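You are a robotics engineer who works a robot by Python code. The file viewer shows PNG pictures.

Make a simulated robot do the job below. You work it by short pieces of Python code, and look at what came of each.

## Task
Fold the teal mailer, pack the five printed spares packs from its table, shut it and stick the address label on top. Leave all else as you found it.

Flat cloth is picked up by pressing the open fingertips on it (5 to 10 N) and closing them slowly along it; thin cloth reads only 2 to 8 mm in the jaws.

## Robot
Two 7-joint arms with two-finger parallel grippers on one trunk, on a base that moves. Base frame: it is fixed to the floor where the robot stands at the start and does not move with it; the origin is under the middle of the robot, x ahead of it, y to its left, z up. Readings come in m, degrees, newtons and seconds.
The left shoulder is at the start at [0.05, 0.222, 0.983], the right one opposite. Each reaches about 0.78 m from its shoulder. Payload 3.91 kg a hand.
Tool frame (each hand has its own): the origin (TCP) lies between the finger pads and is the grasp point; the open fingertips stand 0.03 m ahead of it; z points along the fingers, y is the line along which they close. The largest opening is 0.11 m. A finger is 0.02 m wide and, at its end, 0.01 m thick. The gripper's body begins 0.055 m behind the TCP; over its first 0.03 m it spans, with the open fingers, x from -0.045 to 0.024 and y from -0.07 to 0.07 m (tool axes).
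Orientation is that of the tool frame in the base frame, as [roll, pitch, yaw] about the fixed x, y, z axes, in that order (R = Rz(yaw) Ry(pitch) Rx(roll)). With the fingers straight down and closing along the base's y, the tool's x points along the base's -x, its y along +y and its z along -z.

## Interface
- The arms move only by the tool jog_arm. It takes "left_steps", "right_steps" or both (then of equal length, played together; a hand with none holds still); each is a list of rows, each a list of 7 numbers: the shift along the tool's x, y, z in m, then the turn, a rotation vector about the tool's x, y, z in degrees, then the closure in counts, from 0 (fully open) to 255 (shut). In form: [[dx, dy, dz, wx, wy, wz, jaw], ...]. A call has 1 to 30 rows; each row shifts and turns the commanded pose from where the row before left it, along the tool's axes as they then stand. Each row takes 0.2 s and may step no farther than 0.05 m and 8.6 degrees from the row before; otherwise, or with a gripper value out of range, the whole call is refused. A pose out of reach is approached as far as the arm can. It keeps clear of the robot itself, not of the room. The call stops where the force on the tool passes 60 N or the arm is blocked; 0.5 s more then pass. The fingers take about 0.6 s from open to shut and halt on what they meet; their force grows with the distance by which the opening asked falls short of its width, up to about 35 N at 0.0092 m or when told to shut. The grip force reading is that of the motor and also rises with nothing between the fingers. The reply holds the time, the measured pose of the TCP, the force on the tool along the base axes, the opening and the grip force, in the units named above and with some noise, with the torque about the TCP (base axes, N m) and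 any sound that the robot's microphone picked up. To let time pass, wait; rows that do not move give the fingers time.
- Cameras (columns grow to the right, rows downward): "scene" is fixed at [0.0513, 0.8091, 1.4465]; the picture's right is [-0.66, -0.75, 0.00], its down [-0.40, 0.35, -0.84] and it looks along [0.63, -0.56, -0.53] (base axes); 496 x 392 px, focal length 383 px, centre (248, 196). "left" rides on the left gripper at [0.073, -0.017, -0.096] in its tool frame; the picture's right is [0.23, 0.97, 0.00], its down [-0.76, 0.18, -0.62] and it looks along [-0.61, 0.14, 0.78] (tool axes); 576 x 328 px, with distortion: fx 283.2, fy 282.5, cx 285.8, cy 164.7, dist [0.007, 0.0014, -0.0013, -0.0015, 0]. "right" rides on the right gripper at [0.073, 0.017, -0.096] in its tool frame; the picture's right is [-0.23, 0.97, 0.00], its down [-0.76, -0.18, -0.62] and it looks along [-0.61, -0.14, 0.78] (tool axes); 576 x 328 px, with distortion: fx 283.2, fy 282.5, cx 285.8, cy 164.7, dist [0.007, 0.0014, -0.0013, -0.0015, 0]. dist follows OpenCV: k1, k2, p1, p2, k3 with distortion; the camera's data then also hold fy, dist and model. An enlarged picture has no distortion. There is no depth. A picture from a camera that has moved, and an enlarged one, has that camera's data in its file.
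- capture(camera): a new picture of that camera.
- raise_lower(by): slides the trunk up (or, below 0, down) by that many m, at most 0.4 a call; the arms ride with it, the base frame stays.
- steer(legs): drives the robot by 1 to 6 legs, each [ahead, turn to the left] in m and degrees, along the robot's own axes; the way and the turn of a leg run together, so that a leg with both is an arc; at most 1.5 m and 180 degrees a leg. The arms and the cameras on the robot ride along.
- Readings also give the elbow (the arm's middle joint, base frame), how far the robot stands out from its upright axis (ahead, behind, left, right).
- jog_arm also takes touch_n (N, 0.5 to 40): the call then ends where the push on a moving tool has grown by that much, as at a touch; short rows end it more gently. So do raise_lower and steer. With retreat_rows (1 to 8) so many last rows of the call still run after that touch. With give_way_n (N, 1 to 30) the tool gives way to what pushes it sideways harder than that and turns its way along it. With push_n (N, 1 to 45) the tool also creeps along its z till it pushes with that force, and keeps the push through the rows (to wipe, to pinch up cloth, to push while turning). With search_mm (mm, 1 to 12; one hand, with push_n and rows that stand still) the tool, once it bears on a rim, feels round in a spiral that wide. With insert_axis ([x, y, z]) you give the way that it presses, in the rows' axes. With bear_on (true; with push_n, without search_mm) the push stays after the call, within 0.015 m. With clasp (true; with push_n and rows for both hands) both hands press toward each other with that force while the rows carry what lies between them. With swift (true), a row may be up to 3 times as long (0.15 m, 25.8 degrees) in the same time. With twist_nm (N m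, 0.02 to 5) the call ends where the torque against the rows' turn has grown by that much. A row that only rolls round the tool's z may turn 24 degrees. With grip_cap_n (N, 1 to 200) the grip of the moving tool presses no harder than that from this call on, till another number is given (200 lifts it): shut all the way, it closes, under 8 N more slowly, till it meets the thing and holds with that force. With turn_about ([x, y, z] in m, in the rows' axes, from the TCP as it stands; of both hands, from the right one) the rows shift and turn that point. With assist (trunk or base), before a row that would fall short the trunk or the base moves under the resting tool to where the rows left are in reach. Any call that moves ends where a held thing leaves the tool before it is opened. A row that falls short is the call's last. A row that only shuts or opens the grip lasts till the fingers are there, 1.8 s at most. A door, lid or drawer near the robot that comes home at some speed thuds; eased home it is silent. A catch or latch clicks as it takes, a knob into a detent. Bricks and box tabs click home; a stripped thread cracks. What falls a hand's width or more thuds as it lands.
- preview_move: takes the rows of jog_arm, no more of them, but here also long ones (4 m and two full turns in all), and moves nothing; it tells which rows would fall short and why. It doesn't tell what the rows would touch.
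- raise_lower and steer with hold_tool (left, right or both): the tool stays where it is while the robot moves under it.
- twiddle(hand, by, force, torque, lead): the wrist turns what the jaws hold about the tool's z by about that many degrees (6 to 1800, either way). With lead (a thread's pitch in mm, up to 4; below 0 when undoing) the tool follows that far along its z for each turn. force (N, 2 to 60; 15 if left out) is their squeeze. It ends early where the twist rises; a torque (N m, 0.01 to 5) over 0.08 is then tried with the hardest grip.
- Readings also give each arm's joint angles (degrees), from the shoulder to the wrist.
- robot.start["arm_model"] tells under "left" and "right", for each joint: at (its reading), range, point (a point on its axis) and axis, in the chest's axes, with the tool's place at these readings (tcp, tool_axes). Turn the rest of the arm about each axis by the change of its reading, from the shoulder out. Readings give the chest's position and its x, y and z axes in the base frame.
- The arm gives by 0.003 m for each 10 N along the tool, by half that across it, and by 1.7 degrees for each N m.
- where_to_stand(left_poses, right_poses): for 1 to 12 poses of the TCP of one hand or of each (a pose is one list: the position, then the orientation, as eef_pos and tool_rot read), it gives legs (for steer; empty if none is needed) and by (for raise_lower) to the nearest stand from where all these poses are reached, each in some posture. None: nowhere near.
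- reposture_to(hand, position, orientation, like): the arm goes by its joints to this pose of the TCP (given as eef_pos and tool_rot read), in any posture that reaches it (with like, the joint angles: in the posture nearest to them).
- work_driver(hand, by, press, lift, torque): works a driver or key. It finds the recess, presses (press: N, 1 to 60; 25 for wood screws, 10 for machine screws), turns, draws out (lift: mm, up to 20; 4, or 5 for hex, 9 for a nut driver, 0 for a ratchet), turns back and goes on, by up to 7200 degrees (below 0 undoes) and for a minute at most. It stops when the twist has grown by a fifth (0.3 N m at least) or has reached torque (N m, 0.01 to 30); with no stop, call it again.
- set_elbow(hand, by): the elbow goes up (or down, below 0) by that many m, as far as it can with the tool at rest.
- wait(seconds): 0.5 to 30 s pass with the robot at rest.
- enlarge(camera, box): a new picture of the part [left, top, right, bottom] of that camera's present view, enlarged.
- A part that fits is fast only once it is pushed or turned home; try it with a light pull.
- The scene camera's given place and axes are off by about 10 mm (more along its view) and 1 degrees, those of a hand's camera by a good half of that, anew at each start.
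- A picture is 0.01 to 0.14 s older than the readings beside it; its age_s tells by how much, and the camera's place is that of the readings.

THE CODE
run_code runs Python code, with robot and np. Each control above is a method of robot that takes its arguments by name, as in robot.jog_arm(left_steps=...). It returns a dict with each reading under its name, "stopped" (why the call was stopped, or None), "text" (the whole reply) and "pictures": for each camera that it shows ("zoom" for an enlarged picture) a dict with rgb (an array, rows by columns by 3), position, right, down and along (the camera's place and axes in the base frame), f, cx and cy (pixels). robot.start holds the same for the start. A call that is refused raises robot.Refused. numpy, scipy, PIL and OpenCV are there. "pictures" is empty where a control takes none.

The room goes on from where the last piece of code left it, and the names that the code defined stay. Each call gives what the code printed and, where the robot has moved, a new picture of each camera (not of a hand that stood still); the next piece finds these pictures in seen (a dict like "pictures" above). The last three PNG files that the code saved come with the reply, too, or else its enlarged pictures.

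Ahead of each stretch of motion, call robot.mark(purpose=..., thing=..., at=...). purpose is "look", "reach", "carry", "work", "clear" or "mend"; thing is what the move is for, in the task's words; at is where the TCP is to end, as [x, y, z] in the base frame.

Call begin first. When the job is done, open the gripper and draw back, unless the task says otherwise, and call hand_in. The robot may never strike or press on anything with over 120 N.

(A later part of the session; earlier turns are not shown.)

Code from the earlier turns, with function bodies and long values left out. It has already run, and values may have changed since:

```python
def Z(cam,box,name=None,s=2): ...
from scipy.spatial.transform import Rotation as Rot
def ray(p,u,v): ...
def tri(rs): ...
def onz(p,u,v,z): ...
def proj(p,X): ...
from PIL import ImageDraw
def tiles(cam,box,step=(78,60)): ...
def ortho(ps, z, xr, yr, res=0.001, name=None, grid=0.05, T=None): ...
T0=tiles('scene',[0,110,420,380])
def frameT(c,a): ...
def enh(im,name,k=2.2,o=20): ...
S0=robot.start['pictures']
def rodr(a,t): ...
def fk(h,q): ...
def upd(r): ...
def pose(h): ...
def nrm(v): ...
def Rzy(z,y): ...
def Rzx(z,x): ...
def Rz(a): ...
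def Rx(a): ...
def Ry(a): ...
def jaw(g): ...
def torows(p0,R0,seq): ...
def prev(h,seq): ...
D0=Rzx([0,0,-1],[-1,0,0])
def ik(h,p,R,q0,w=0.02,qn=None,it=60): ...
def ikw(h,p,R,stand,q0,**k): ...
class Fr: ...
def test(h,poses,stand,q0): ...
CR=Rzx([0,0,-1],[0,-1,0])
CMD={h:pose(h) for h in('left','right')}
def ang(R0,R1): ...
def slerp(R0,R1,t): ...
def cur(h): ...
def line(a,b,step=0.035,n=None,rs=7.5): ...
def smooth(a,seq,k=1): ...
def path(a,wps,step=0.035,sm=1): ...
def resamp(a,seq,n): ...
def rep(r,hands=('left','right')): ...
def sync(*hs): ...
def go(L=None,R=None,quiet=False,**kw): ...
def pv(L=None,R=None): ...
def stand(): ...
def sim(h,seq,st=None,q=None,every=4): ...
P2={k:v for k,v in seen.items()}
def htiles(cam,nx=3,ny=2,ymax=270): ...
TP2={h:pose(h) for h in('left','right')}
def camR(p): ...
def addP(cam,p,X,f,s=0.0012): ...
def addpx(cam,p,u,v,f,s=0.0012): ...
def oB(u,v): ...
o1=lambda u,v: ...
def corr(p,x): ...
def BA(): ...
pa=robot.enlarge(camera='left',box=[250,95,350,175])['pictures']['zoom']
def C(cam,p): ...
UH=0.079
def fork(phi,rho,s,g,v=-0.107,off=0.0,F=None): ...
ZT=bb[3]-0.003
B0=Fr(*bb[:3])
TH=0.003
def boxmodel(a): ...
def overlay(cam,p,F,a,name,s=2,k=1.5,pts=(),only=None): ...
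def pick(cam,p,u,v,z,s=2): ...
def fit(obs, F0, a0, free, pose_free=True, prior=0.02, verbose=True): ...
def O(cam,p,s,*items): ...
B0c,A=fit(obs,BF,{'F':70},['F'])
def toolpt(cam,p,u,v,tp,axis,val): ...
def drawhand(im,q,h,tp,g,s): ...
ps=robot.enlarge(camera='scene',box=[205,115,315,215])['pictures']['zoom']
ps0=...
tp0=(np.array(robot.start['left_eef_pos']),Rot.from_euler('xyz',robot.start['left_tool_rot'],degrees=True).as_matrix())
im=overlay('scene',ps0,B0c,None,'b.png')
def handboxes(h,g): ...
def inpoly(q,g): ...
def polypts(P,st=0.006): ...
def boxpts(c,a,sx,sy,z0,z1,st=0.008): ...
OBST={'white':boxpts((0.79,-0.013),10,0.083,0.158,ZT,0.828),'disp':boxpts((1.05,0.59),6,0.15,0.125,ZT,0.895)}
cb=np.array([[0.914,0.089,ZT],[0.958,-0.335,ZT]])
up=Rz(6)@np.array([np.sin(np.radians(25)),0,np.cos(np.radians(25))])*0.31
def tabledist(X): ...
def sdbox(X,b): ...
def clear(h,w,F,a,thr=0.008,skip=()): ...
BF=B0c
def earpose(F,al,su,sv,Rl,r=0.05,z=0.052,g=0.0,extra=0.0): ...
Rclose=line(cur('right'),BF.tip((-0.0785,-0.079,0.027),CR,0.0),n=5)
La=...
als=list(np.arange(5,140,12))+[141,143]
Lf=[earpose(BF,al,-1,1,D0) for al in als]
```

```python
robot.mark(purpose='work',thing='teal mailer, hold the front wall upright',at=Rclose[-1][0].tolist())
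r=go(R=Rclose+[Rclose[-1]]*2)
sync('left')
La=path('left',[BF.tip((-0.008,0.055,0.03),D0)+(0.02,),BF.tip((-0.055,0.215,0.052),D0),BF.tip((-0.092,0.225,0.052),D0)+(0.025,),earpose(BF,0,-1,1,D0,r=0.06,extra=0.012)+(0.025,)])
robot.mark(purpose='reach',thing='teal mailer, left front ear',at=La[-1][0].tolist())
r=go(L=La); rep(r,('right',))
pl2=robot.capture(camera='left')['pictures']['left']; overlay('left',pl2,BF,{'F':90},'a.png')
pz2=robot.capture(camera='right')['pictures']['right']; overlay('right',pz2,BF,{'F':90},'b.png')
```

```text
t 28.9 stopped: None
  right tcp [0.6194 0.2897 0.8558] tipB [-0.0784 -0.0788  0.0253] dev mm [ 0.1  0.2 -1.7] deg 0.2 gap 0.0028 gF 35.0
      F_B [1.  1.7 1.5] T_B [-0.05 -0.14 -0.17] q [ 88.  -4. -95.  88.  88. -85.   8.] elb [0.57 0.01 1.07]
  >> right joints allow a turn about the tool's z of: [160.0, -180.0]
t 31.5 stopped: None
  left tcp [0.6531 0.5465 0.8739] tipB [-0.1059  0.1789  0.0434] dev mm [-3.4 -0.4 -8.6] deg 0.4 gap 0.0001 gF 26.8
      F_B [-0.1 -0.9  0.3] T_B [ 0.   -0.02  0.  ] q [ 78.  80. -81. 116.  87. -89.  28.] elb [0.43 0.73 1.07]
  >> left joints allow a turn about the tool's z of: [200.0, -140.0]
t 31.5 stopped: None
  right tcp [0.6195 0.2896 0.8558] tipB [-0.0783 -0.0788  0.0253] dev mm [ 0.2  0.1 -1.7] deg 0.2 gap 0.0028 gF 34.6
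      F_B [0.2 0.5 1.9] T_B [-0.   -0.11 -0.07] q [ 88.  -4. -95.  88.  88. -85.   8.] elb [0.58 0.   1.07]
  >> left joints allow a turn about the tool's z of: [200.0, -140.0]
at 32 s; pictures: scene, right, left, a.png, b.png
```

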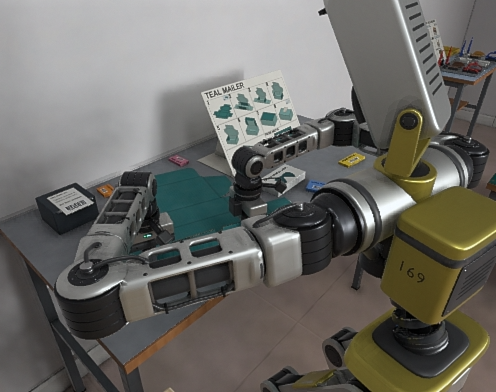

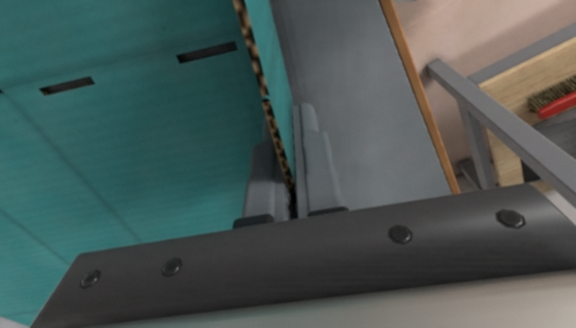

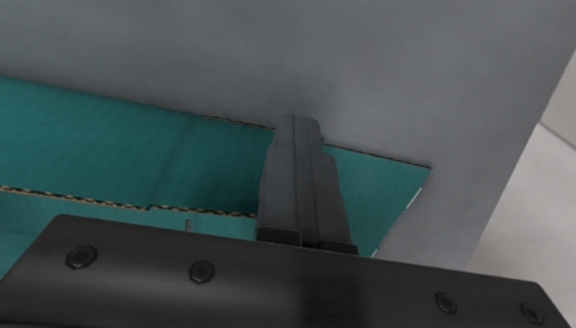

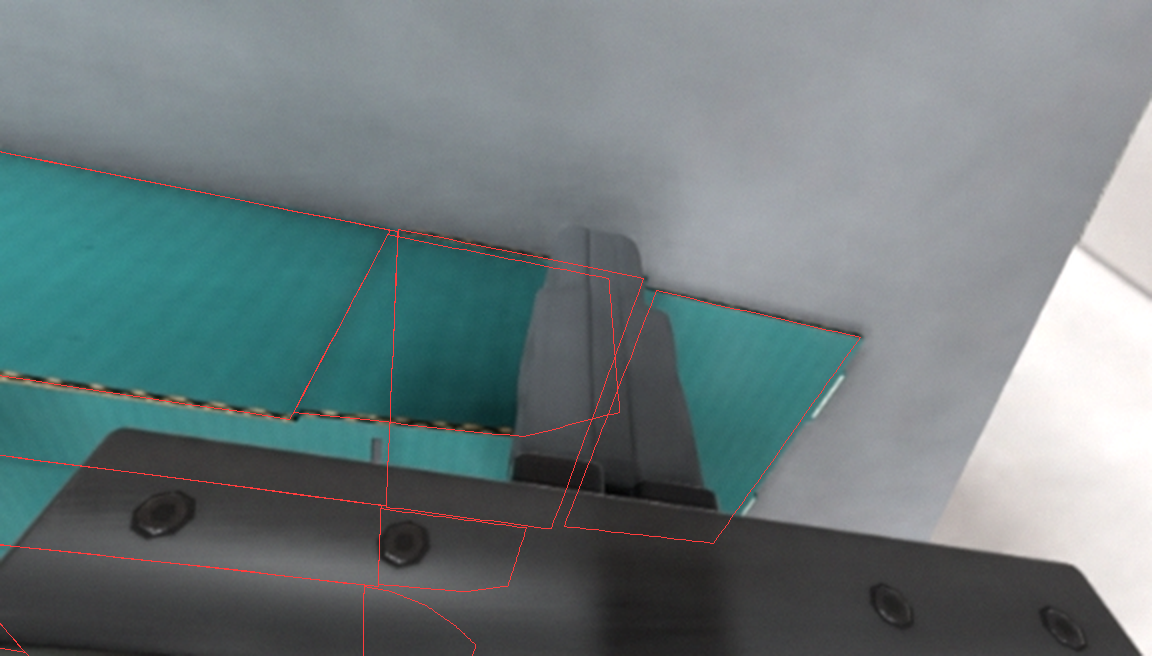

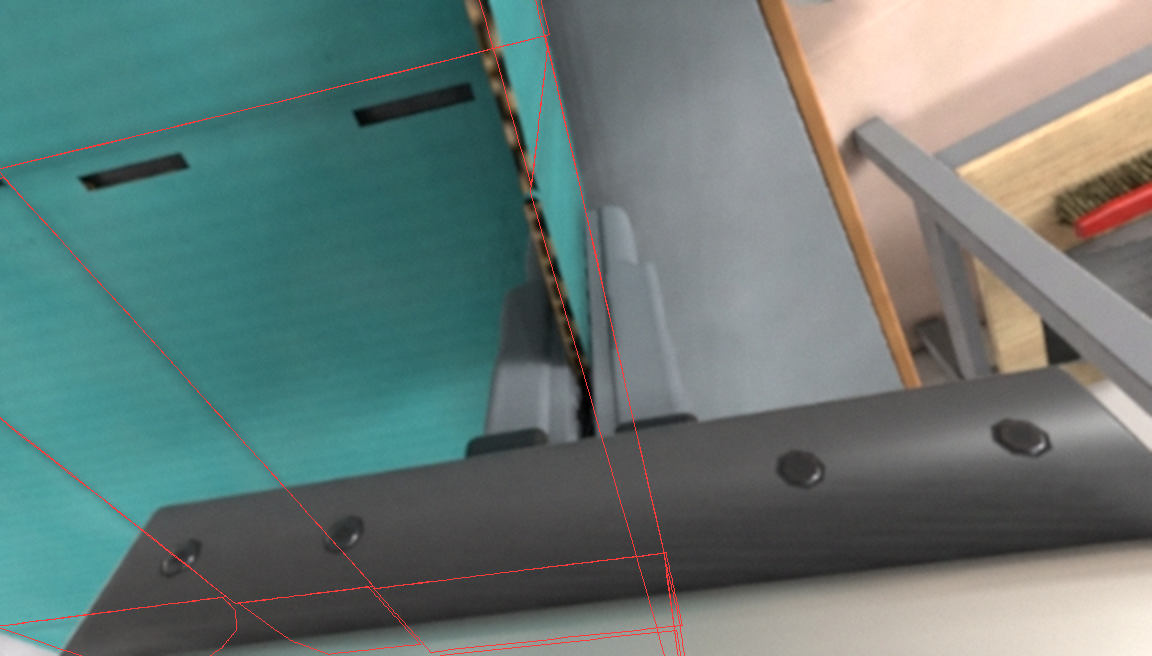

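```python
sync('left')
Lf=[earpose(BF,al,-1,1,D0,z=0.052) for al in [0,10,22,34,46,58,70,82,94,106,118,129,138,143]]
robot.mark(purpose='work',thing='teal mailer, fold the left front ear',at=Lf[-1][0].tolist())
r=go(L=Lf+[Lf[-1]]*3); rep(r,('right',)); print([l for l in r['text'].split('\n') if 'mean' in l])
pl2=robot.capture(camera='left')['pictures']['left']; overlay('left',pl2,BF,{'F':90,'eFL':143},'a.png')
```

```text
t 35.0 stopped: None
  left tcp [0.7015 0.4442 0.8834] tipB [-0.035   0.0907  0.0529] dev mm [2.  0.8 0.9] deg 0.5 gap 0.0001 gF 27.5
      F_B [ 0.3  0.9 -0.6] T_B [ 0.03 -0.   -0.03] q [ 83.  59. -83. 108.  87. -92.  42.] elb [0.52 0.67 1.06]
  >> left joints allow a turn about the tool's z of: [210.0, -130.0]
t 35.0 stopped: None
  right tcp [0.6204 0.2886 0.8565] tipB [-0.0772 -0.0796  0.026 ] dev mm [ 1.1 -0.9 -1. ] deg 0.1 gap 0.0028 gF 35.0
      F_B [ 0.1 -1.1  3.1] T_B [ 0.02 -0.16 -0.15] q [ 88.  -3. -95.  88.  88. -85.   8.] elb [0.58 0.   1.07]
  >> left joints allow a turn about the tool's z of: [210.0, -130.0]
['left_mean force: [0.61, 0.56, 0.37]', 'right_mean force: [-0.05, -1.6, 3.17]']
at 35 s; pictures: scene, left, a.png
```

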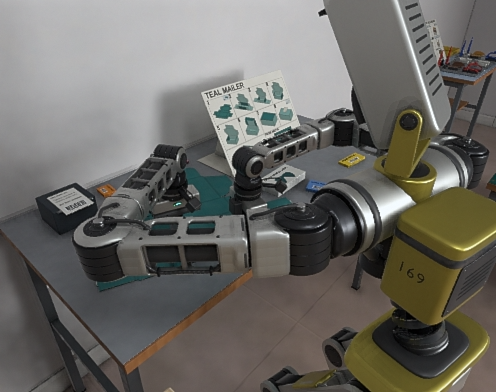

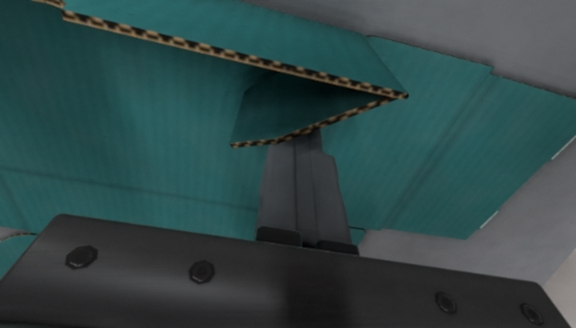

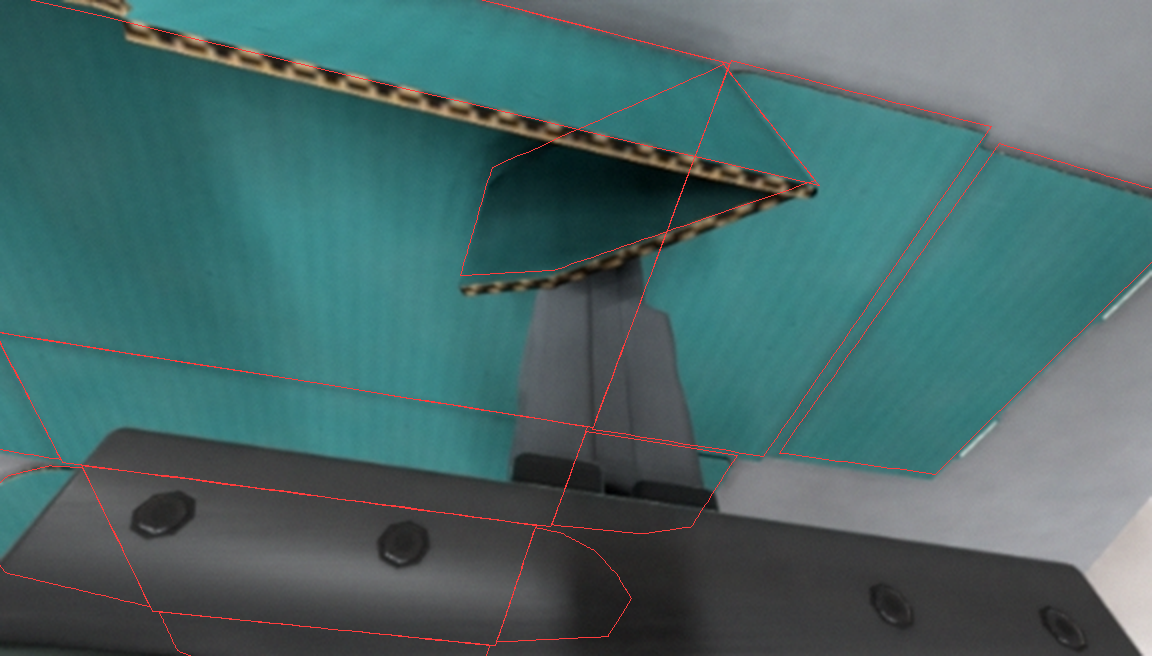

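```python
Lb=[earpose(BF,al,-1,1,D0,z=0.053) for al in [130,112,94]]+path(earpose(BF,94,-1,1,D0,z=0.053),[BF.tip((-0.012,0.175,0.065),D0)+(0.022,)])
robot.mark(purpose='clear',thing='teal mailer, left front ear',at=Lb[-1][0].tolist())
r=go(L=Lb)
pl2=robot.capture(camera='left')['pictures']['left']; overlay('left',pl2,BF,{'F':90,'eFL':85},'a.png')
```

```text
t 36.8 stopped: None
  left tcp [0.7449 0.5205 0.8954] tipB [-0.0107  0.175   0.0649] dev mm [ 1.6 -0.4 -0.1] deg 0.5 gap 0.0001 gF 27.7
      F_B [0.4 0.2 0.4] T_B [ 0.01 -0.04  0.02] q [ 85.  63. -83.  95.  88. -93.  24.] elb [0.51 0.68 1.07]
  >> left joints allow a turn about the tool's z of: [190.0, -140.0]
at 37 s; pictures: scene, left, a.png
```

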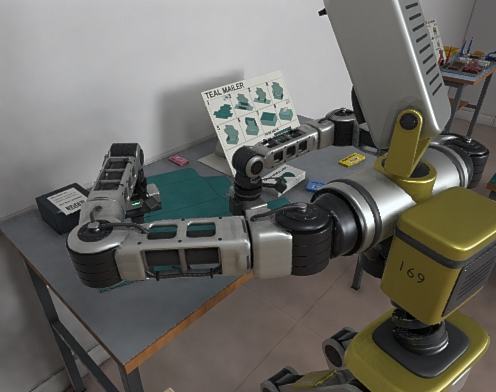

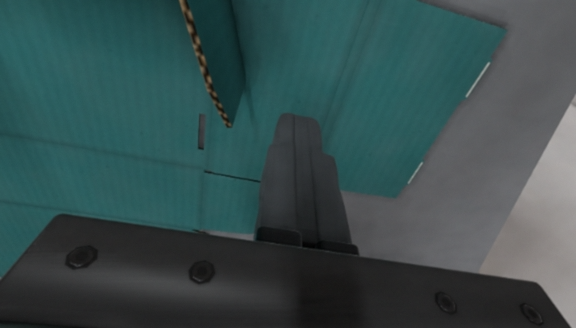

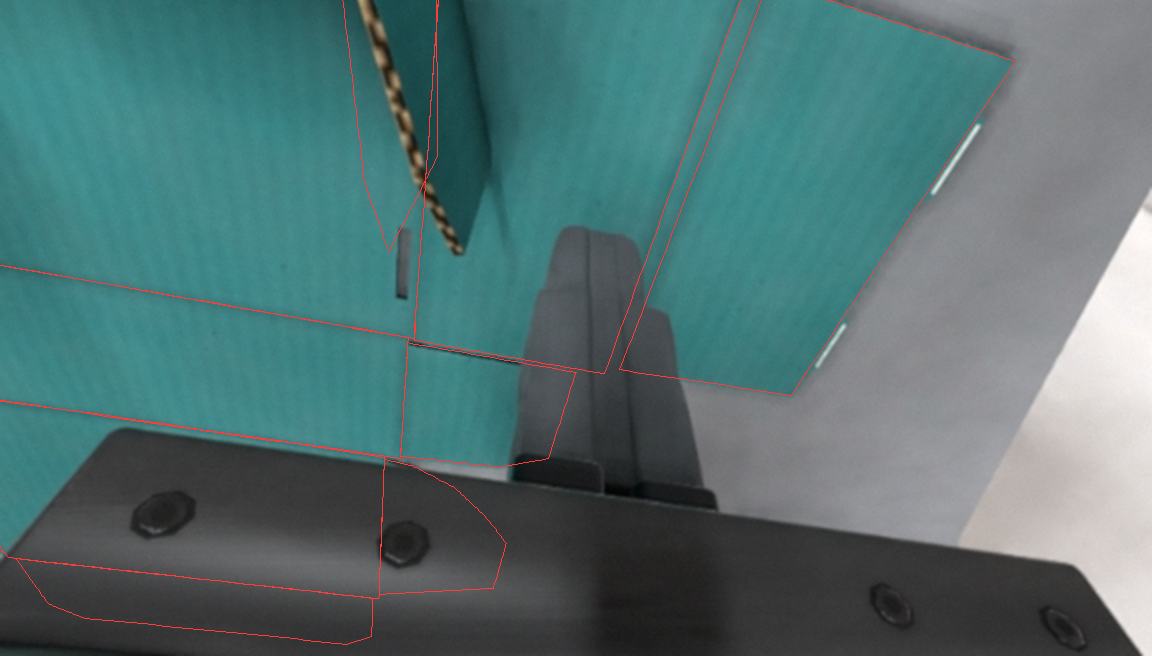

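```python
obs=O('left',pl2,2,(459,253,('eFL',2)),(368,5,('eFL',3,4)),(1013,60,(-0.073,0.2932,TH)),(792,395,(0.073,0.2932,TH)),(409,341,(0.0805,0.1205,TH)))
B0d,A=fit(obs,BF,{'F':90,'eFL':75},['eFL'])
print(B0d.inv(pose('right')[0]),B0d.inv(CMD['right'][0]))
B1=Fr(0.645,0.365,6)
OBST['orange']=boxpts((1.11,0.452),0,0.055,0.042,ZT,0.813); OBST['pink']=boxpts((1.143,0.165),3,0.07,0.04,ZT,0.813)
fr=[(0.7141,0.3479,-13.5),(0.688,0.358,-11),(0.660,0.370,-3),(0.645,0.365,6)]
M=np.vstack([polypts(P,0.02) for P in boxmodel(A).values()])
from scipy.spatial import cKDTree
KD={k:cKDTree(v) for k,v in OBST.items()}
for t in np.arange(0,3.01,0.25):
    F=Fr(*[np.interp(t,range(4),[f[i] for f in fr]) for i in range(3)]); W=M@F.R.T+F.c
    print(t,{k:round(1000*KD[k].query(W)[0].min()) for k in KD})
```

```text
pose [  0.7141   0.3474 -13.3141] {'F': 90, 'eFL': 71.2} res mm [-0.1  0.2 -0.3 -0.8 -0.5  0.2 -0.5  0.5 -0.4]
[-0.0779 -0.0786  0.056 ] [-0.0789 -0.0782  0.057 ]
0.0 {'white': 15, 'disp': 45, 'card': 19, 'orange': 45, 'pink': 26}
0.25 {'white': 19, 'disp': 41, 'card': 23, 'orange': 52, 'pink': 32}
0.5 {'white': 23, 'disp': 37, 'card': 27, 'orange': 49, 'pink': 38}
0.75 {'white': 27, 'disp': 34, 'card': 31, 'orange': 44, 'pink': 44}
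1.0 {'white': 31, 'disp': 30, 'card': 35, 'orange': 39, 'pink': 50}
1.25 {'white': 28, 'disp': 19, 'card': 46, 'orange': 25, 'pink': 57}
1.5 {'white': 26, 'disp': 8, 'card': 58, 'orange': 20, 'pink': 68}
1.75 {'white': 24, 'disp': 14, 'card': 70, 'orange': 17, 'pink': 81}
2.0 {'white': 24, 'disp': 22, 'card': 81, 'orange': 23, 'pink': 95}
2.25 {'white': 20, 'disp': 27, 'card': 91, 'orange': 30, 'pink': 105}
2.5 {'white': 19, 'disp': 32, 'card': 100, 'orange': 37, 'pink': 114}
2.75 {'white': 19, 'disp': 24, 'card': 108, 'orange': 42, 'pink': 125}
3.0 {'white': 21, 'disp': 11, 'card': 117, 'orange': 47, 'pink': 137}
at 37 s; pictures: none, as the robot has not moved
```

```python
fr=[(B0d.c[0],B0d.c[1],B0d.a),(0.684,0.354,-11),(0.655,0.365,-3.5),(0.643,0.363,5.5)]
M=np.vstack([polypts(P,0.02) for P in boxmodel(A).values()])
from scipy.interpolate import PchipInterpolator
fi=PchipInterpolator([0,1,2,3],np.array(fr))
ts=3*(0.5-0.5*np.cos(np.linspace(0,np.pi,15)))[1:]
Rs=[];mn={k:1 for k in KD}
for t in ts:
    F=Fr(*fi(t)); W=M@F.R.T+F.c
    for k in KD: mn[k]=min(mn[k],KD[k].query(W)[0].min())
    Rs.append(F.tip((-0.0785,-0.0782,0.0278),CR,0.0))
print(mn)
B1=Fr(*fr[-1])
Ls=line(cur('left'),B1.tip((0.130,0.211,0.03),CR),n=len(Rs)+2,rs=8)
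pv(Ls,Rs); sim('left',Ls); sim('right',Rs)
for t,w in zip(ts,Ls): print(clear('left',w,Fr(*fi(t)),A,0.015),end='')
```

```text
{'white': np.float64(0.01506570904219013), 'disp': np.float64(0.015875748020305697), 'card': np.float64(0.019430089490663053), 'orange': np.float64(0.025295551778264324), 'pink': np.float64(0.026355604488156575)}
16 rows: every row is in reach
   0 e=0.000 [ 85.  64. -83.  95.  88. -92.  31.] elb [0.5  0.68 1.07] d=0.42
   4 e=0.000 [ 84.  65. -83.  94.  87. -91.  55.] elb [0.5  0.69 1.07] d=0.43
   8 e=0.000 [ 82.  66. -83.  92.  87. -90.  79.] elb [0.49 0.69 1.07] d=0.44
   12 e=0.000 [ 81.  67. -83.  90.  87. -89. 104.] elb [0.49 0.69 1.07] d=0.44
   15 e=0.000 [ 80.  68. -83.  88.  87. -88. 122.] elb [0.49 0.7  1.06] d=0.45
   0 e=0.000 [ 88.  -3. -95.  88.  88. -86.   9.] elb [0.57 0.01 1.07] d=0.45
   4 e=0.000 [ 88.  -3. -95.  93.  88. -86.  11.] elb [0.57 0.   1.07] d=0.43
   8 e=0.000 [ 88.  -3. -95.  98.  88. -85.   7.] elb [0.57 0.   1.07] d=0.41
   12 e=0.000 [ 88.  -1. -95. 100.  88. -85.  -1.] elb [ 0.57 -0.01  1.07] d=0.41
   13 e=0.000 [ 88.  -0. -95. 100.  88. -85.  -1.] elb [ 0.57 -0.01  1.07] d=0.41
[][][][][][][][][][][][][][]
at 37 s; pictures: scene
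```

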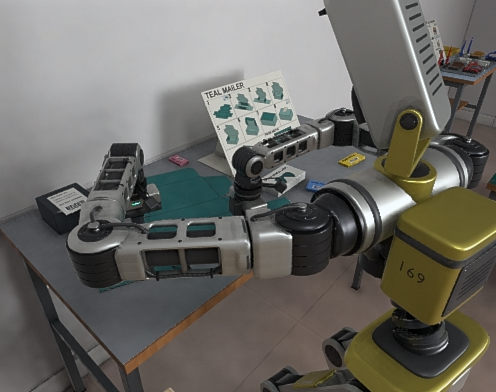

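```python
robot.mark(purpose='carry',thing='teal mailer, square to the table edge',at=Rs[-1][0].tolist())
BF=B1
r=go(Ls,Rs)
pl2=robot.capture(camera='left')['pictures']['left']; overlay('left',pl2,BF,A,'a.png')
pz2=robot.capture(camera='right')['pictures']['right']; overlay('right',pz2,BF,A,'b.png')
ps=robot.enlarge(camera='scene',box=[60,150,300,330])['pictures']['zoom']; overlay('scene',ps,BF,A,'c.png')
```

```text
t 40.7 stopped: None
  left tcp [0.7546 0.5879 0.8607] tipB [0.1324 0.2132 0.0302] dev mm [2.4 2.4 0.2] deg 0.4 gap 0.0001 gF 26.9
      F_B [0.5 0.4 0.3] T_B [-0.04  0.01  0.01] q [ 81.  67. -84.  87.  87. -88. 121.] elb [0.48 0.69 1.06]
  right tcp [0.5719 0.2789 0.8579] tipB [-0.0787 -0.0769  0.0274] dev mm [-0.5  1.3 -0.4] deg 0.3 gap 0.0028 gF 35.0
      F_B [-0.8 -1.2  0.6] T_B [ 0.01 -0.11 -0.06] q [ 88.  -0. -95. 100.  87. -86.  -1.] elb [ 0.57 -0.01  1.07]
  >> left joints allow a turn about the tool's z of: [290.0, -50.0] | right joints allow a turn about the tool's z of: [170.0, -170.0]
at 41 s; pictures: scene, right, left, a.png, b.png, c.png
```

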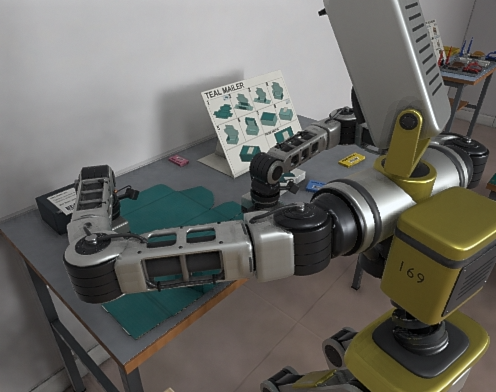

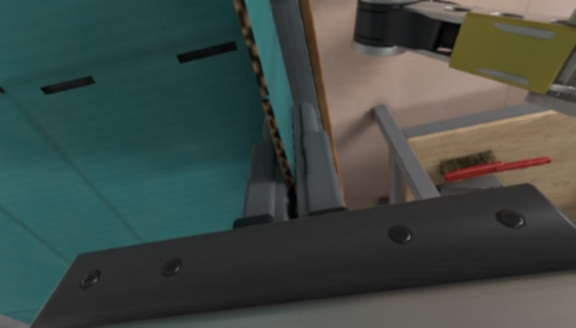

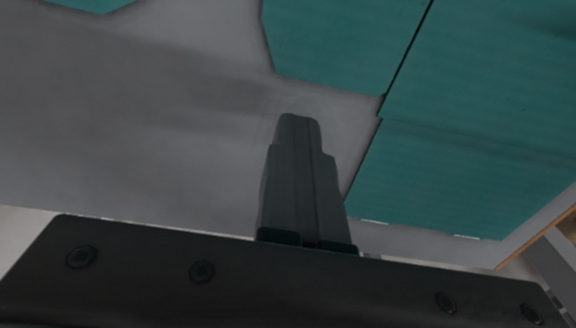

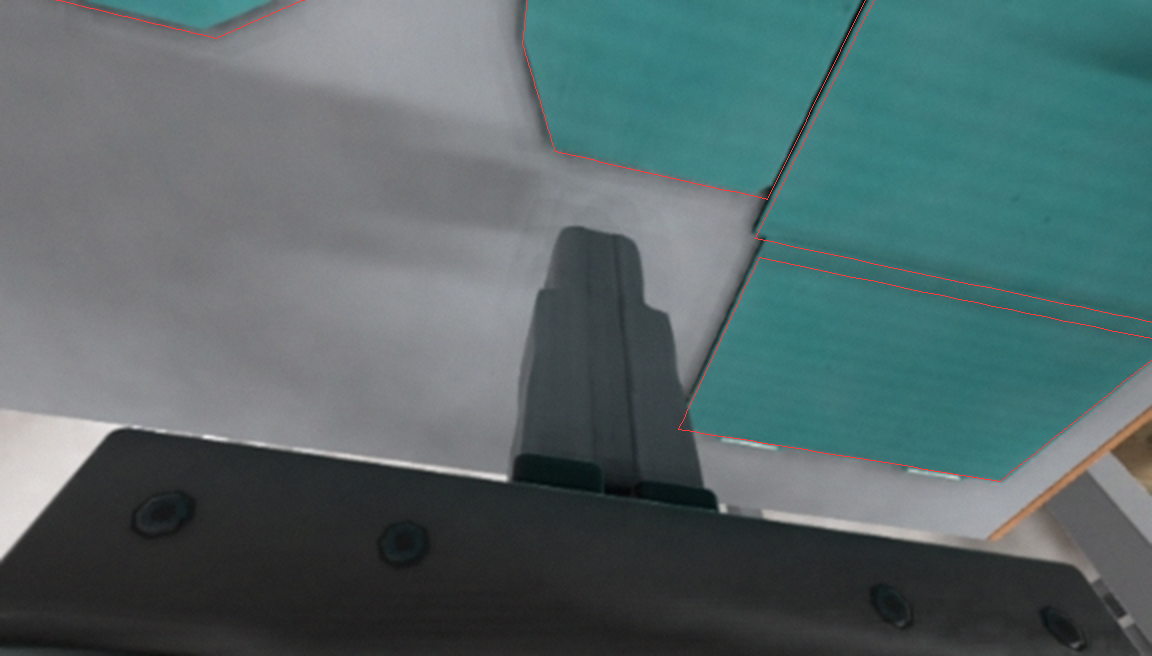

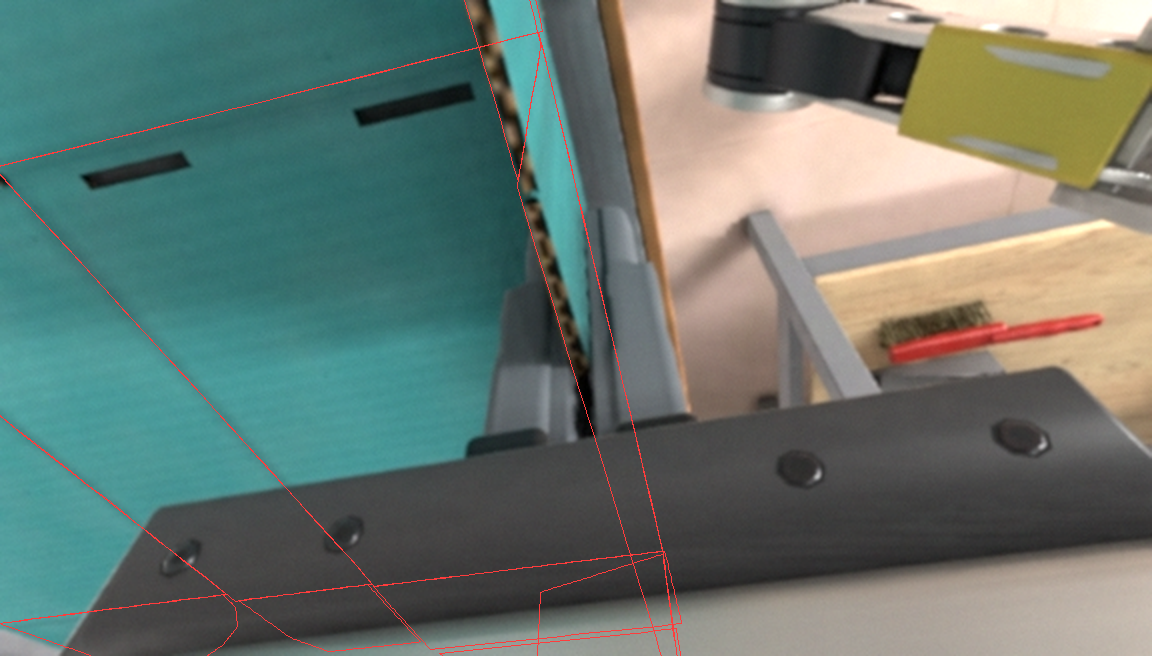

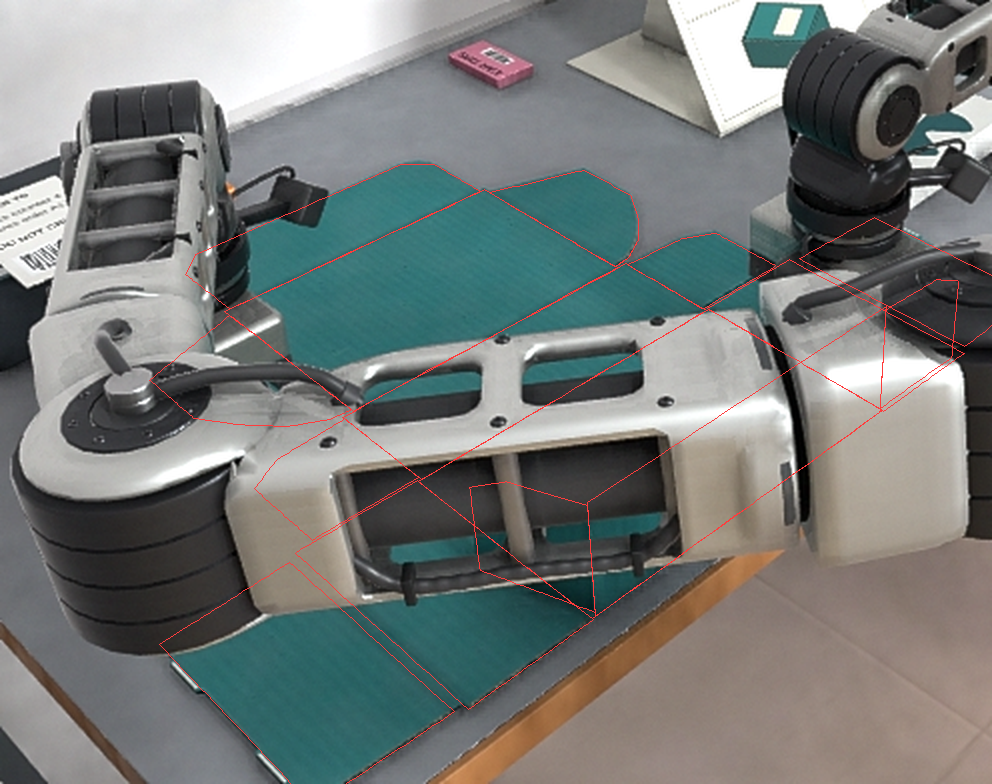

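```python
for i in range(3):
    r=robot.capture(camera='left'); print(r['pictures']['left']['position'],[k for k in r if k not in('pictures',)])
sync('left')
seq=line(cur('left'),B1.tip((0.128,0.209,0.008),CR),0.012)
robot.mark(purpose='reach',thing='teal mailer, left back ear',at=B1.tip((0.128,0.209,0.0),CR)[0].tolist())
r=go(L=seq+line(seq[-1],B1.tip((0.128,0.209,-0.004),CR),0.002),touch_n=2.0)
print(r['text'])
```

```text
[0.7785 0.515  0.9545] ['stopped', 'text', 'taken']
[0.7785 0.515  0.9545] ['stopped', 'text', 'taken']
[0.7785 0.515  0.9545] ['stopped', 'text', 'taken']
t 43.3 stopped: stopped in row 8 (left hand): the force on the tool changed by as much as was asked; the commanded pose now lies on the row's line, as far along as the tool got
  left tcp [0.7487 0.5815 0.8311] tipB [0.1263 0.2074 0.0006] dev mm [-1.7 -1.8  4.6] deg 0.2 gap 0.0001 gF 27.1
      F_B [-0.3  0.   1.2] T_B [-0.05 -0.01 -0.01] q [ 77.  68. -85.  88.  85. -83. 123.] elb [0.48 0.69 1.06]
  >> left joints allow a turn about the tool's z of: [290.0, -50.0] | stopped in row 8 (left hand): the force on the tool changed by as much as was asked; the commanded pose now lies on the row's line, as far along as the tool got
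time: 43.3
left_eef_pos: [0.7487, 0.5815, 0.8311]
left_tool_rot: [-179.8, 0.0, -84.6]
left_ft_force: [-0.3, 0.0, 1.2]
left_torque: [-0.05, -0.01, -0.01]
left_finger_gap: 0.0001
left_gripper_force: 27.1
left_joint angles: [77.0, 67.6, -84.6, 88.4, 85.1, -83.1, 122.8]
left_elbow: [0.4838, 0.6909, 1.0579]
right_eef_pos: [0.5717, 0.2788, 0.8581]
right_tool_rot: [-179.6, 0.1, -84.6]
right_ft_force: [0.1, -0.2, -0.8]
right_torque: [0.01, -0.07, 0.03]
right_finger_gap: 0.0028
right_gripper_force: 34.8
right_joint angles: [87.9, -0.5, -94.9, 100.4, 86.6, -85.5, -0.8]
right_elbow: [0.5715, -0.0108, 1.0707]
left joints allow a turn about the tool's z of: [290.0, -50.0]
trunk travel left (down, up): [-0.326, 0.157]
robot x, y, heading: [0.2478, 0.2262, -6.5]
stands out: [0.513, 0.293, 0.548, 0.293]
chest position: [0.2525, 0.2283, 1.0829]
chest axes: [[0.9936, -0.1134, 0.0001], [0.1134, 0.9936, 0.0], [-0.0001, 0.0, 1.0]]
stopped in row 8 (left hand): the force on the tool changed by as much as was asked; the commanded pose now lies on the row's line, as far along as the tool got
at 43 s; pictures: scene, left
```

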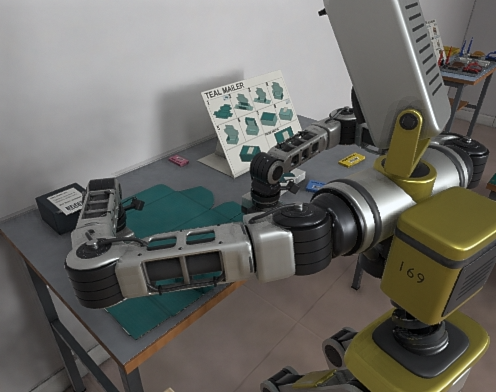

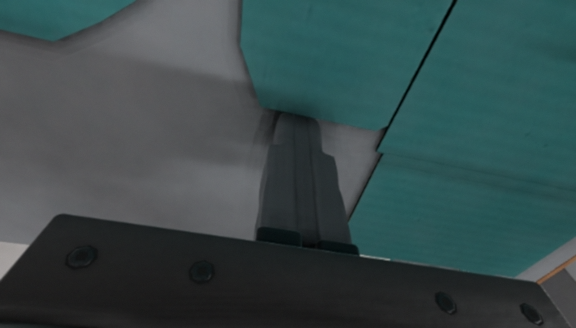

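```python
def Rside(tau,psi=0.0):
    t,p=np.radians(tau),np.radians(psi)
    z=np.array([-np.sin(p)*np.cos(t),-np.cos(p)*np.cos(t),-np.sin(t)]); x=np.array([-np.sin(p)*np.sin(t),-np.cos(p)*np.sin(t),np.cos(t)])
    return Rzx(z,x)
def earlift(al,tau,s,dl,u=0.1265):
    Rl=Rside(tau); a=np.radians(al)
    c=np.array([u,0.12+0.074*np.cos(a)-dl,0.0021+0.074*np.sin(a)])+s*Rl[:,2]
    return B1.tip(c-0.01*Rl[:,0],Rl,0.0)
plan=[(0,90,.0015,0.0),(0,90,.0015,.003),(0,90,.0015,.003),(1.5,90,.0015,.003),(4,90,.0015,.003),(7,88,.0017,.003),(10,84,.002,.003),(13,78,.0025,.003),(16,71,.003,.003),(19,64,.004,.003),(22,57,.006,.003)]
seq=[earlift(*p) for p in plan]
for w in seq: print(B1.inv(w[0]+0.03*w[1][:,2]))
robot.mark(purpose='work',thing='teal mailer, lift the back wall by its ear',at=seq[-1][0].tolist())
r=go(L=seq); rep(r,('right',))
pl2=robot.capture(camera='left')['pictures']['left']; overlay('left',pl2,BF,dict(A,eBL=22),'a.png',k=2.2)
```

```text
[0.1265 0.204  0.0006]
[0.1265 0.201  0.0006]
[0.1265 0.201  0.0006]
[0.1265 0.201  0.0025]
[0.1265 0.2008 0.0058]
[0.1265 0.2004 0.0091]
[0.1265 0.1996 0.0119]
[0.1265 0.1984 0.0142]
[0.1265 0.1966 0.0164]
[0.1265 0.1942 0.0182]
[0.1265 0.1907 0.0193]
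t 45.9 stopped: None
  left tcp [0.7503 0.5799 0.8443] tipB [0.1277 0.1892 0.0187] dev mm [ 1.2 -1.3 -0.7] deg 0.3 gap 0.0001 gF 27.7
      F_B [-0.1  0.2 -1.2] T_B [-0.   -0.01  0.02] q [ 67.  73. -76.  76. 119. -75.  98.] elb [0.46 0.71 1.05]
  >> left joints allow a turn about the tool's z of: [270.0, -70.0]
t 45.9 stopped: None
  right tcp [0.5718 0.2788 0.8582] tipB [-0.0787 -0.0769  0.0277] dev mm [-0.6  1.2 -0.1] deg 0.6 gap 0.0028 gF 34.8
      F_B [-0.8  0.3  0.5] T_B [ 0.   -0.06 -0.08] q [ 88.  -0. -95. 100.  86. -86.  -1.] elb [ 0.57 -0.01  1.07]
  >> left joints allow a turn about the tool's z of: [270.0, -70.0]
at 46 s; pictures: scene, left, a.png
```

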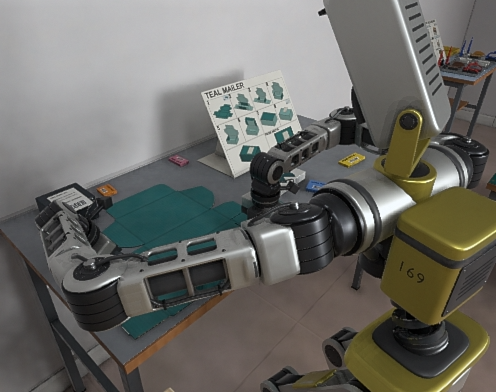

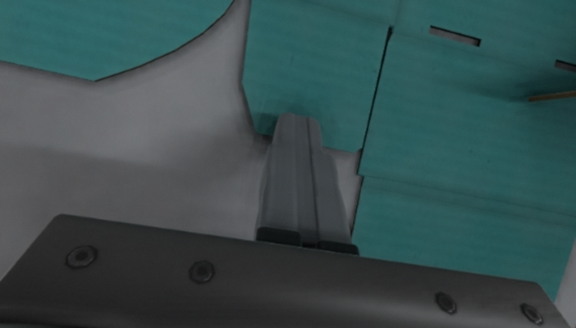

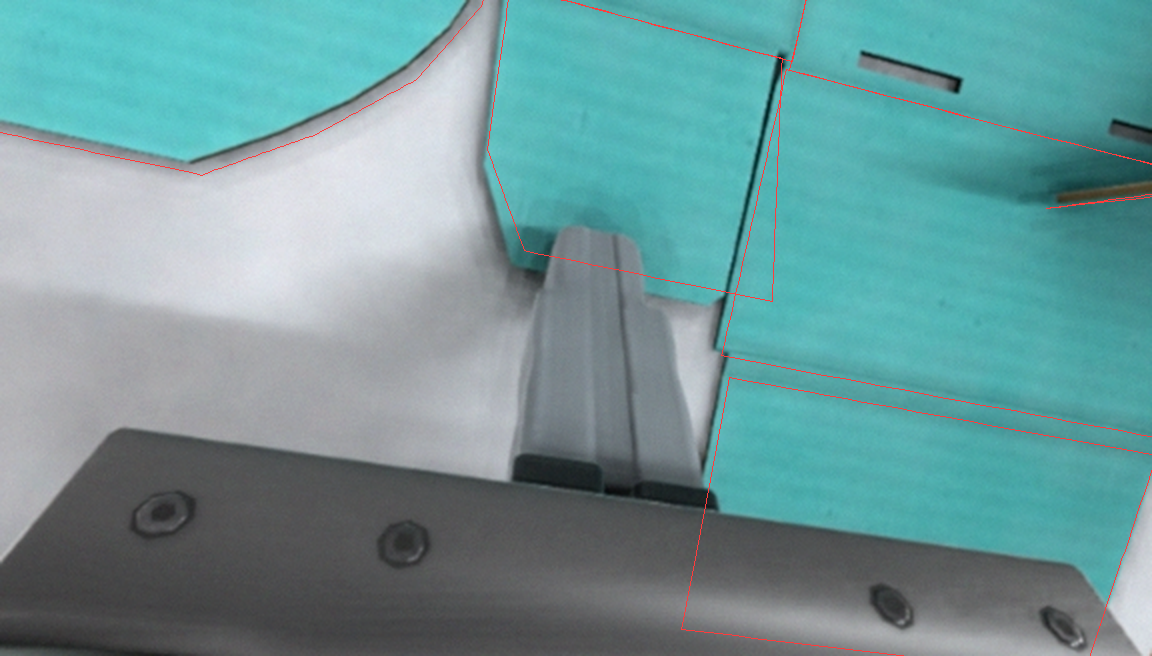

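```python
pq=robot.enlarge(camera='left',box=[200,0,440,190])['pictures']['zoom']
overlay('left',pq,BF,dict(A),'a.png',k=2.2)
overlay('left',pl2,BF,dict(A),'b.png',k=2.2)
r=upd(robot.capture(camera='right')); overlay('right',r['pictures']['right'],BF,A,'c.png')
```

```text
at 46 s; pictures: a.png, b.png, c.png
```

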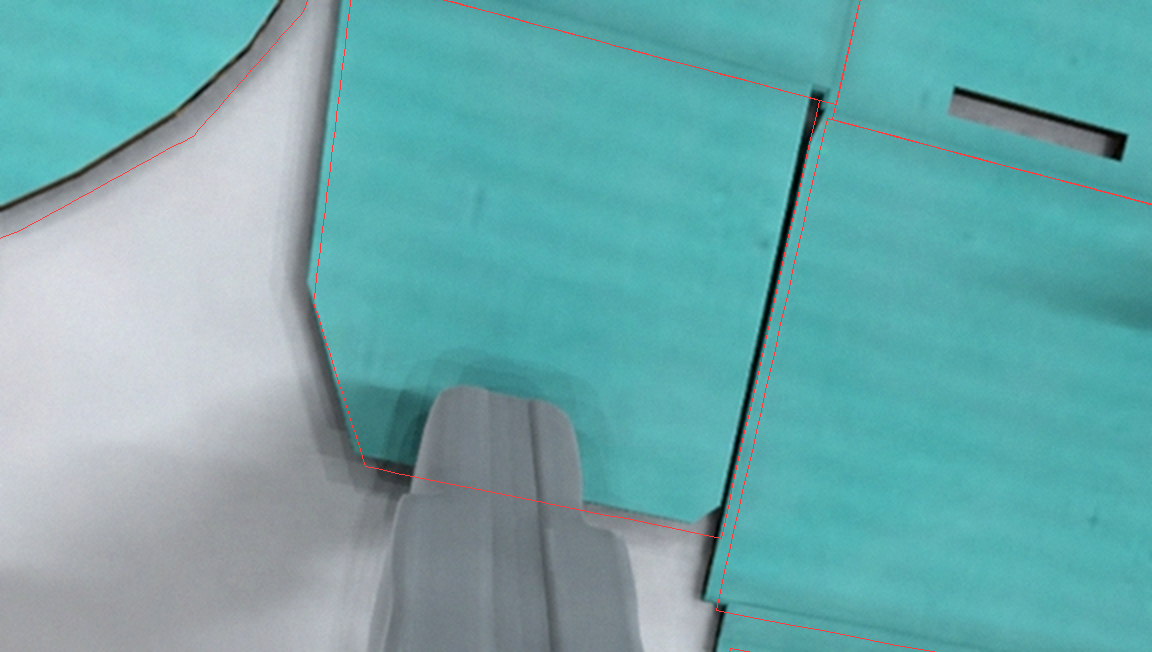

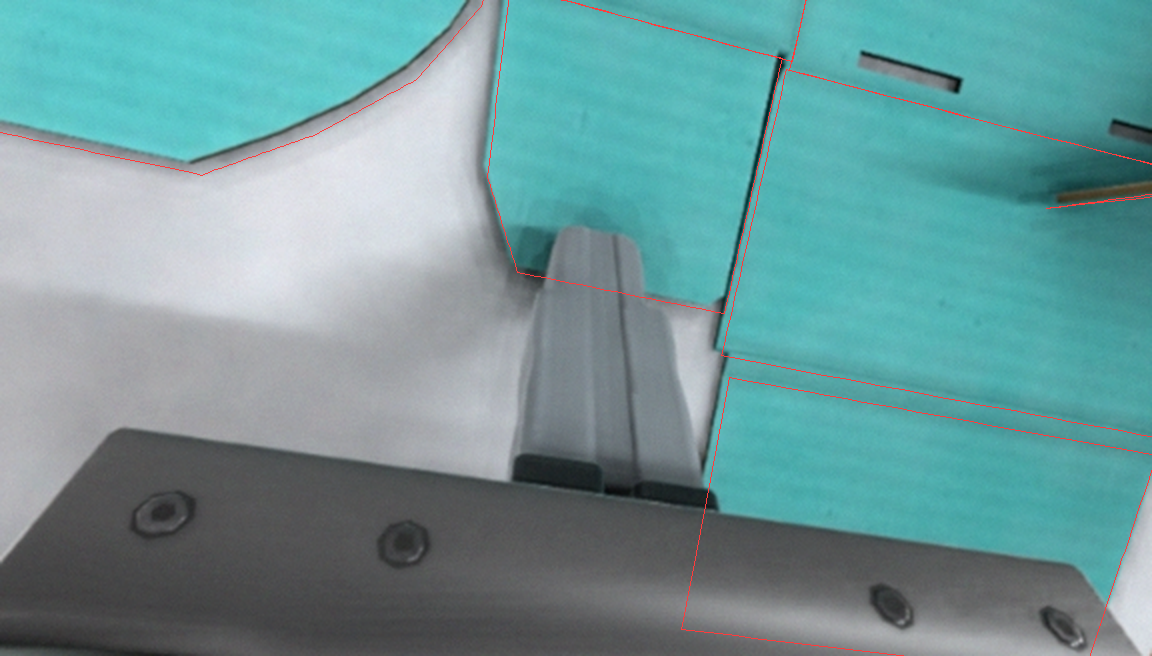

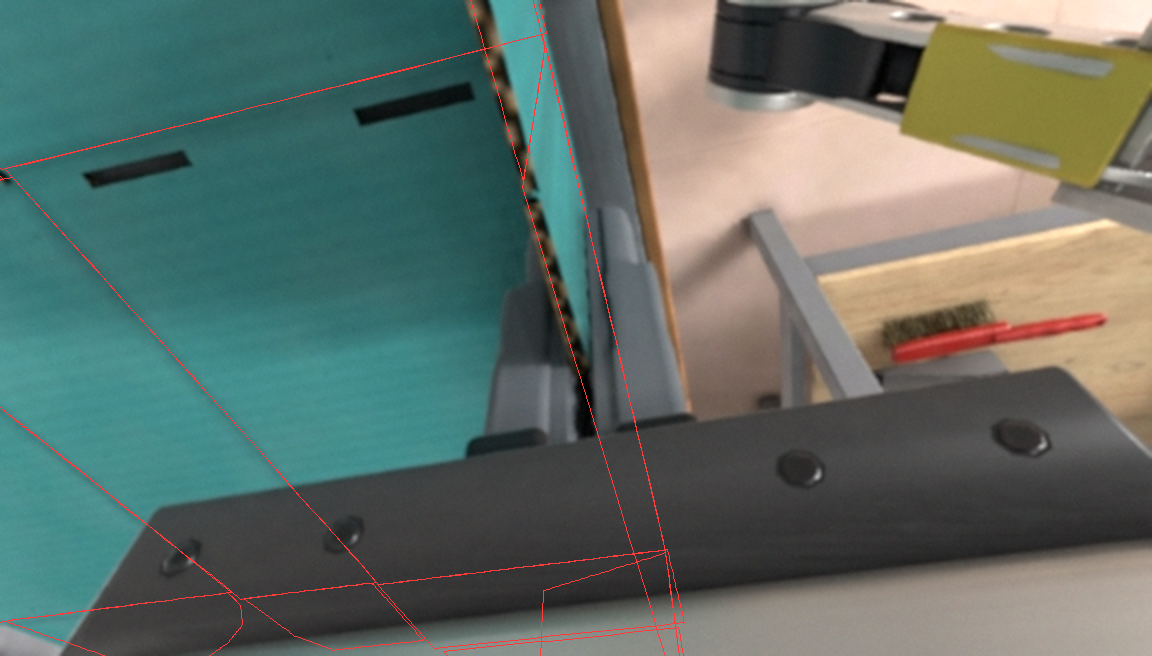

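```python
robot.mark(purpose='mend',thing='teal mailer, left back ear',at=B1.tip((0.125,0.2,0.0),CR)[0].tolist())
seq=path('left',[B1.tip((0.125,0.208,0.013),Rside(80))+(0.012,),B1.tip((0.125,0.2085,0.0012),CR)+(0.006,)])
r=go(L=seq)
r=go(L=line(cur('left'),B1.tip((0.125,0.193,0.0010),CR),0.003),touch_n=2.0); rep(r,('right',))
pq=robot.enlarge(camera='left',box=[200,40,400,170])['pictures']['zoom']
overlay('left',pq,BF,dict(A),'a.png',k=2.2)
```

```text
t 47.5 stopped: None
  left tcp [0.7475 0.5807 0.8305] tipB [0.1248 0.2066 0.    ] dev mm [ 0.1 -1.8 -1.2] deg 0.1 gap 0.0001 gF 27.3
      F_B [ 0.5 -0.6 -0.4] T_B [-0.01  0.    0.  ] q [ 77.  68. -85.  88.  85. -83. 123.] elb [0.48 0.7  1.06]
  >> left joints allow a turn about the tool's z of: [290.0, -50.0]
t 48.8 stopped: stopped in row 4 (left hand): the force on the tool changed by as much as was asked; the commanded pose now lies on the row's line, as far along as the tool got
  left tcp [0.7484 0.5796 0.8296] tipB [ 0.1256  0.2054 -0.0009] dev mm [-0.5 12.5 -1.9] deg 0.2 gap 0.0001 gF 26.9
      F_B [0.6 0.8 0.8] T_B [0.02 0.02 0.02] q [ 77.  67. -84.  88.  85. -83. 123.] elb [0.49 0.69 1.06]
  >> left joints allow a turn about the tool's z of: [290.0, -50.0] | stopped in row 4 (left hand): the force on the tool changed by as much as was asked; the commanded pose now lies on the row's line, as far along as the tool got
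t 48.8 stopped: stopped in row 4 (left hand): the force on the tool changed by as much as was asked; the commanded pose now lies on the row's line, as far along as the tool got
  right tcp [0.5719 0.2784 0.8582] tipB [-0.0786 -0.0773  0.0277] dev mm [-0.5  0.8 -0.1] deg 0.7 gap 0.0028 gF 35.1
      F_B [ 0.4 -0.  -0.4] T_B [-0.01 -0.08 -0.06] q [ 88.  -0. -95. 101.  86. -86.  -0.] elb [ 0.57 -0.01  1.07]
  >> left joints allow a turn about the tool's z of: [290.0, -50.0] | stopped in row 4 (left hand): the force on the tool changed by as much as was asked; the commanded pose now lies on the row's line, as far along as the tool got
at 49 s; pictures: scene, left, a.png
```

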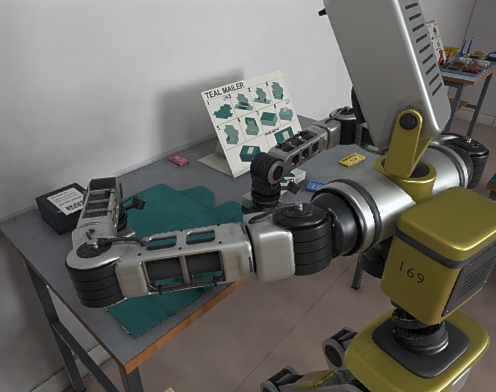

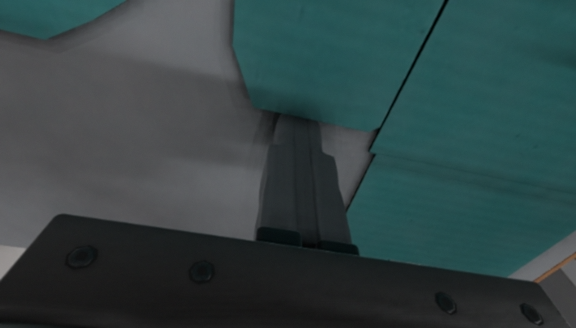

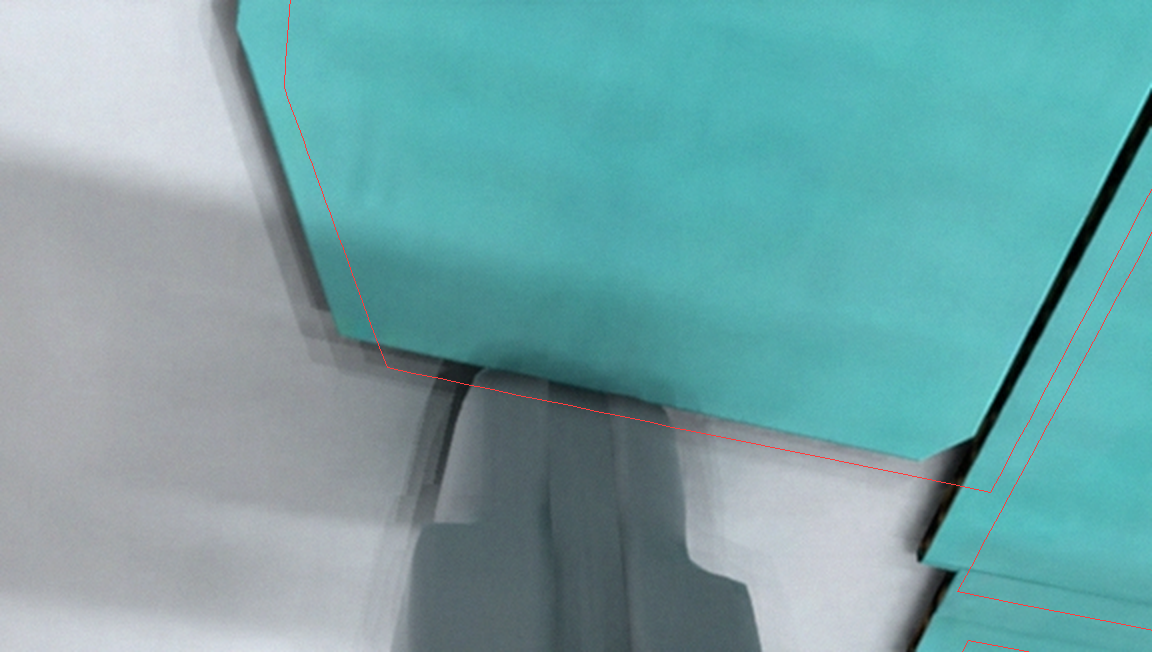

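```python
CMD['left']=(B1.tip((0.1252,0.2050,0.0),CR)[0],CMD['left'][1])
w=B1.tip((0.125,0.196,0.0002),CR)
seq=line(cur('left'),w,0.003)+[w]*2
r=go(L=seq); rep(r,('right',)); print([l for l in r['text'].split('\n') if 'mean' in l])
```

```text
t 50.0 stopped: None
  left tcp [0.7497 0.5729 0.8319] tipB [0.1265 0.199  0.0014] dev mm [1.1 2.8 1.2] deg 0.7 gap 0.0001 gF 27.2
      F_B [3.1 5.1 0. ] T_B [ 0.16 -0.09  0.04] q [ 77.  67. -84.  89.  84. -84. 125.] elb [0.49 0.69 1.06]
  >> left joints allow a turn about the tool's z of: [290.0, -40.0]
t 50.0 stopped: None
  right tcp [0.5721 0.2761 0.8566] tipB [-0.0786 -0.0798  0.0261] dev mm [-0.3 -1.5 -1.7] deg 1.2 gap 0.0028 gF 34.3
      F_B [-2.  -4.4  0.5] T_B [-0.05  0.01 -0.32] q [ 88.  -0. -95. 101.  87. -86.   0.] elb [ 0.58 -0.01  1.07]
  >> left joints allow a turn about the tool's z of: [290.0, -40.0]
['left_mean force: [1.74, 5.45, -0.12]', 'right_mean force: [-2.0, -5.13, 0.75]']
at 50 s; pictures: scene, left
```

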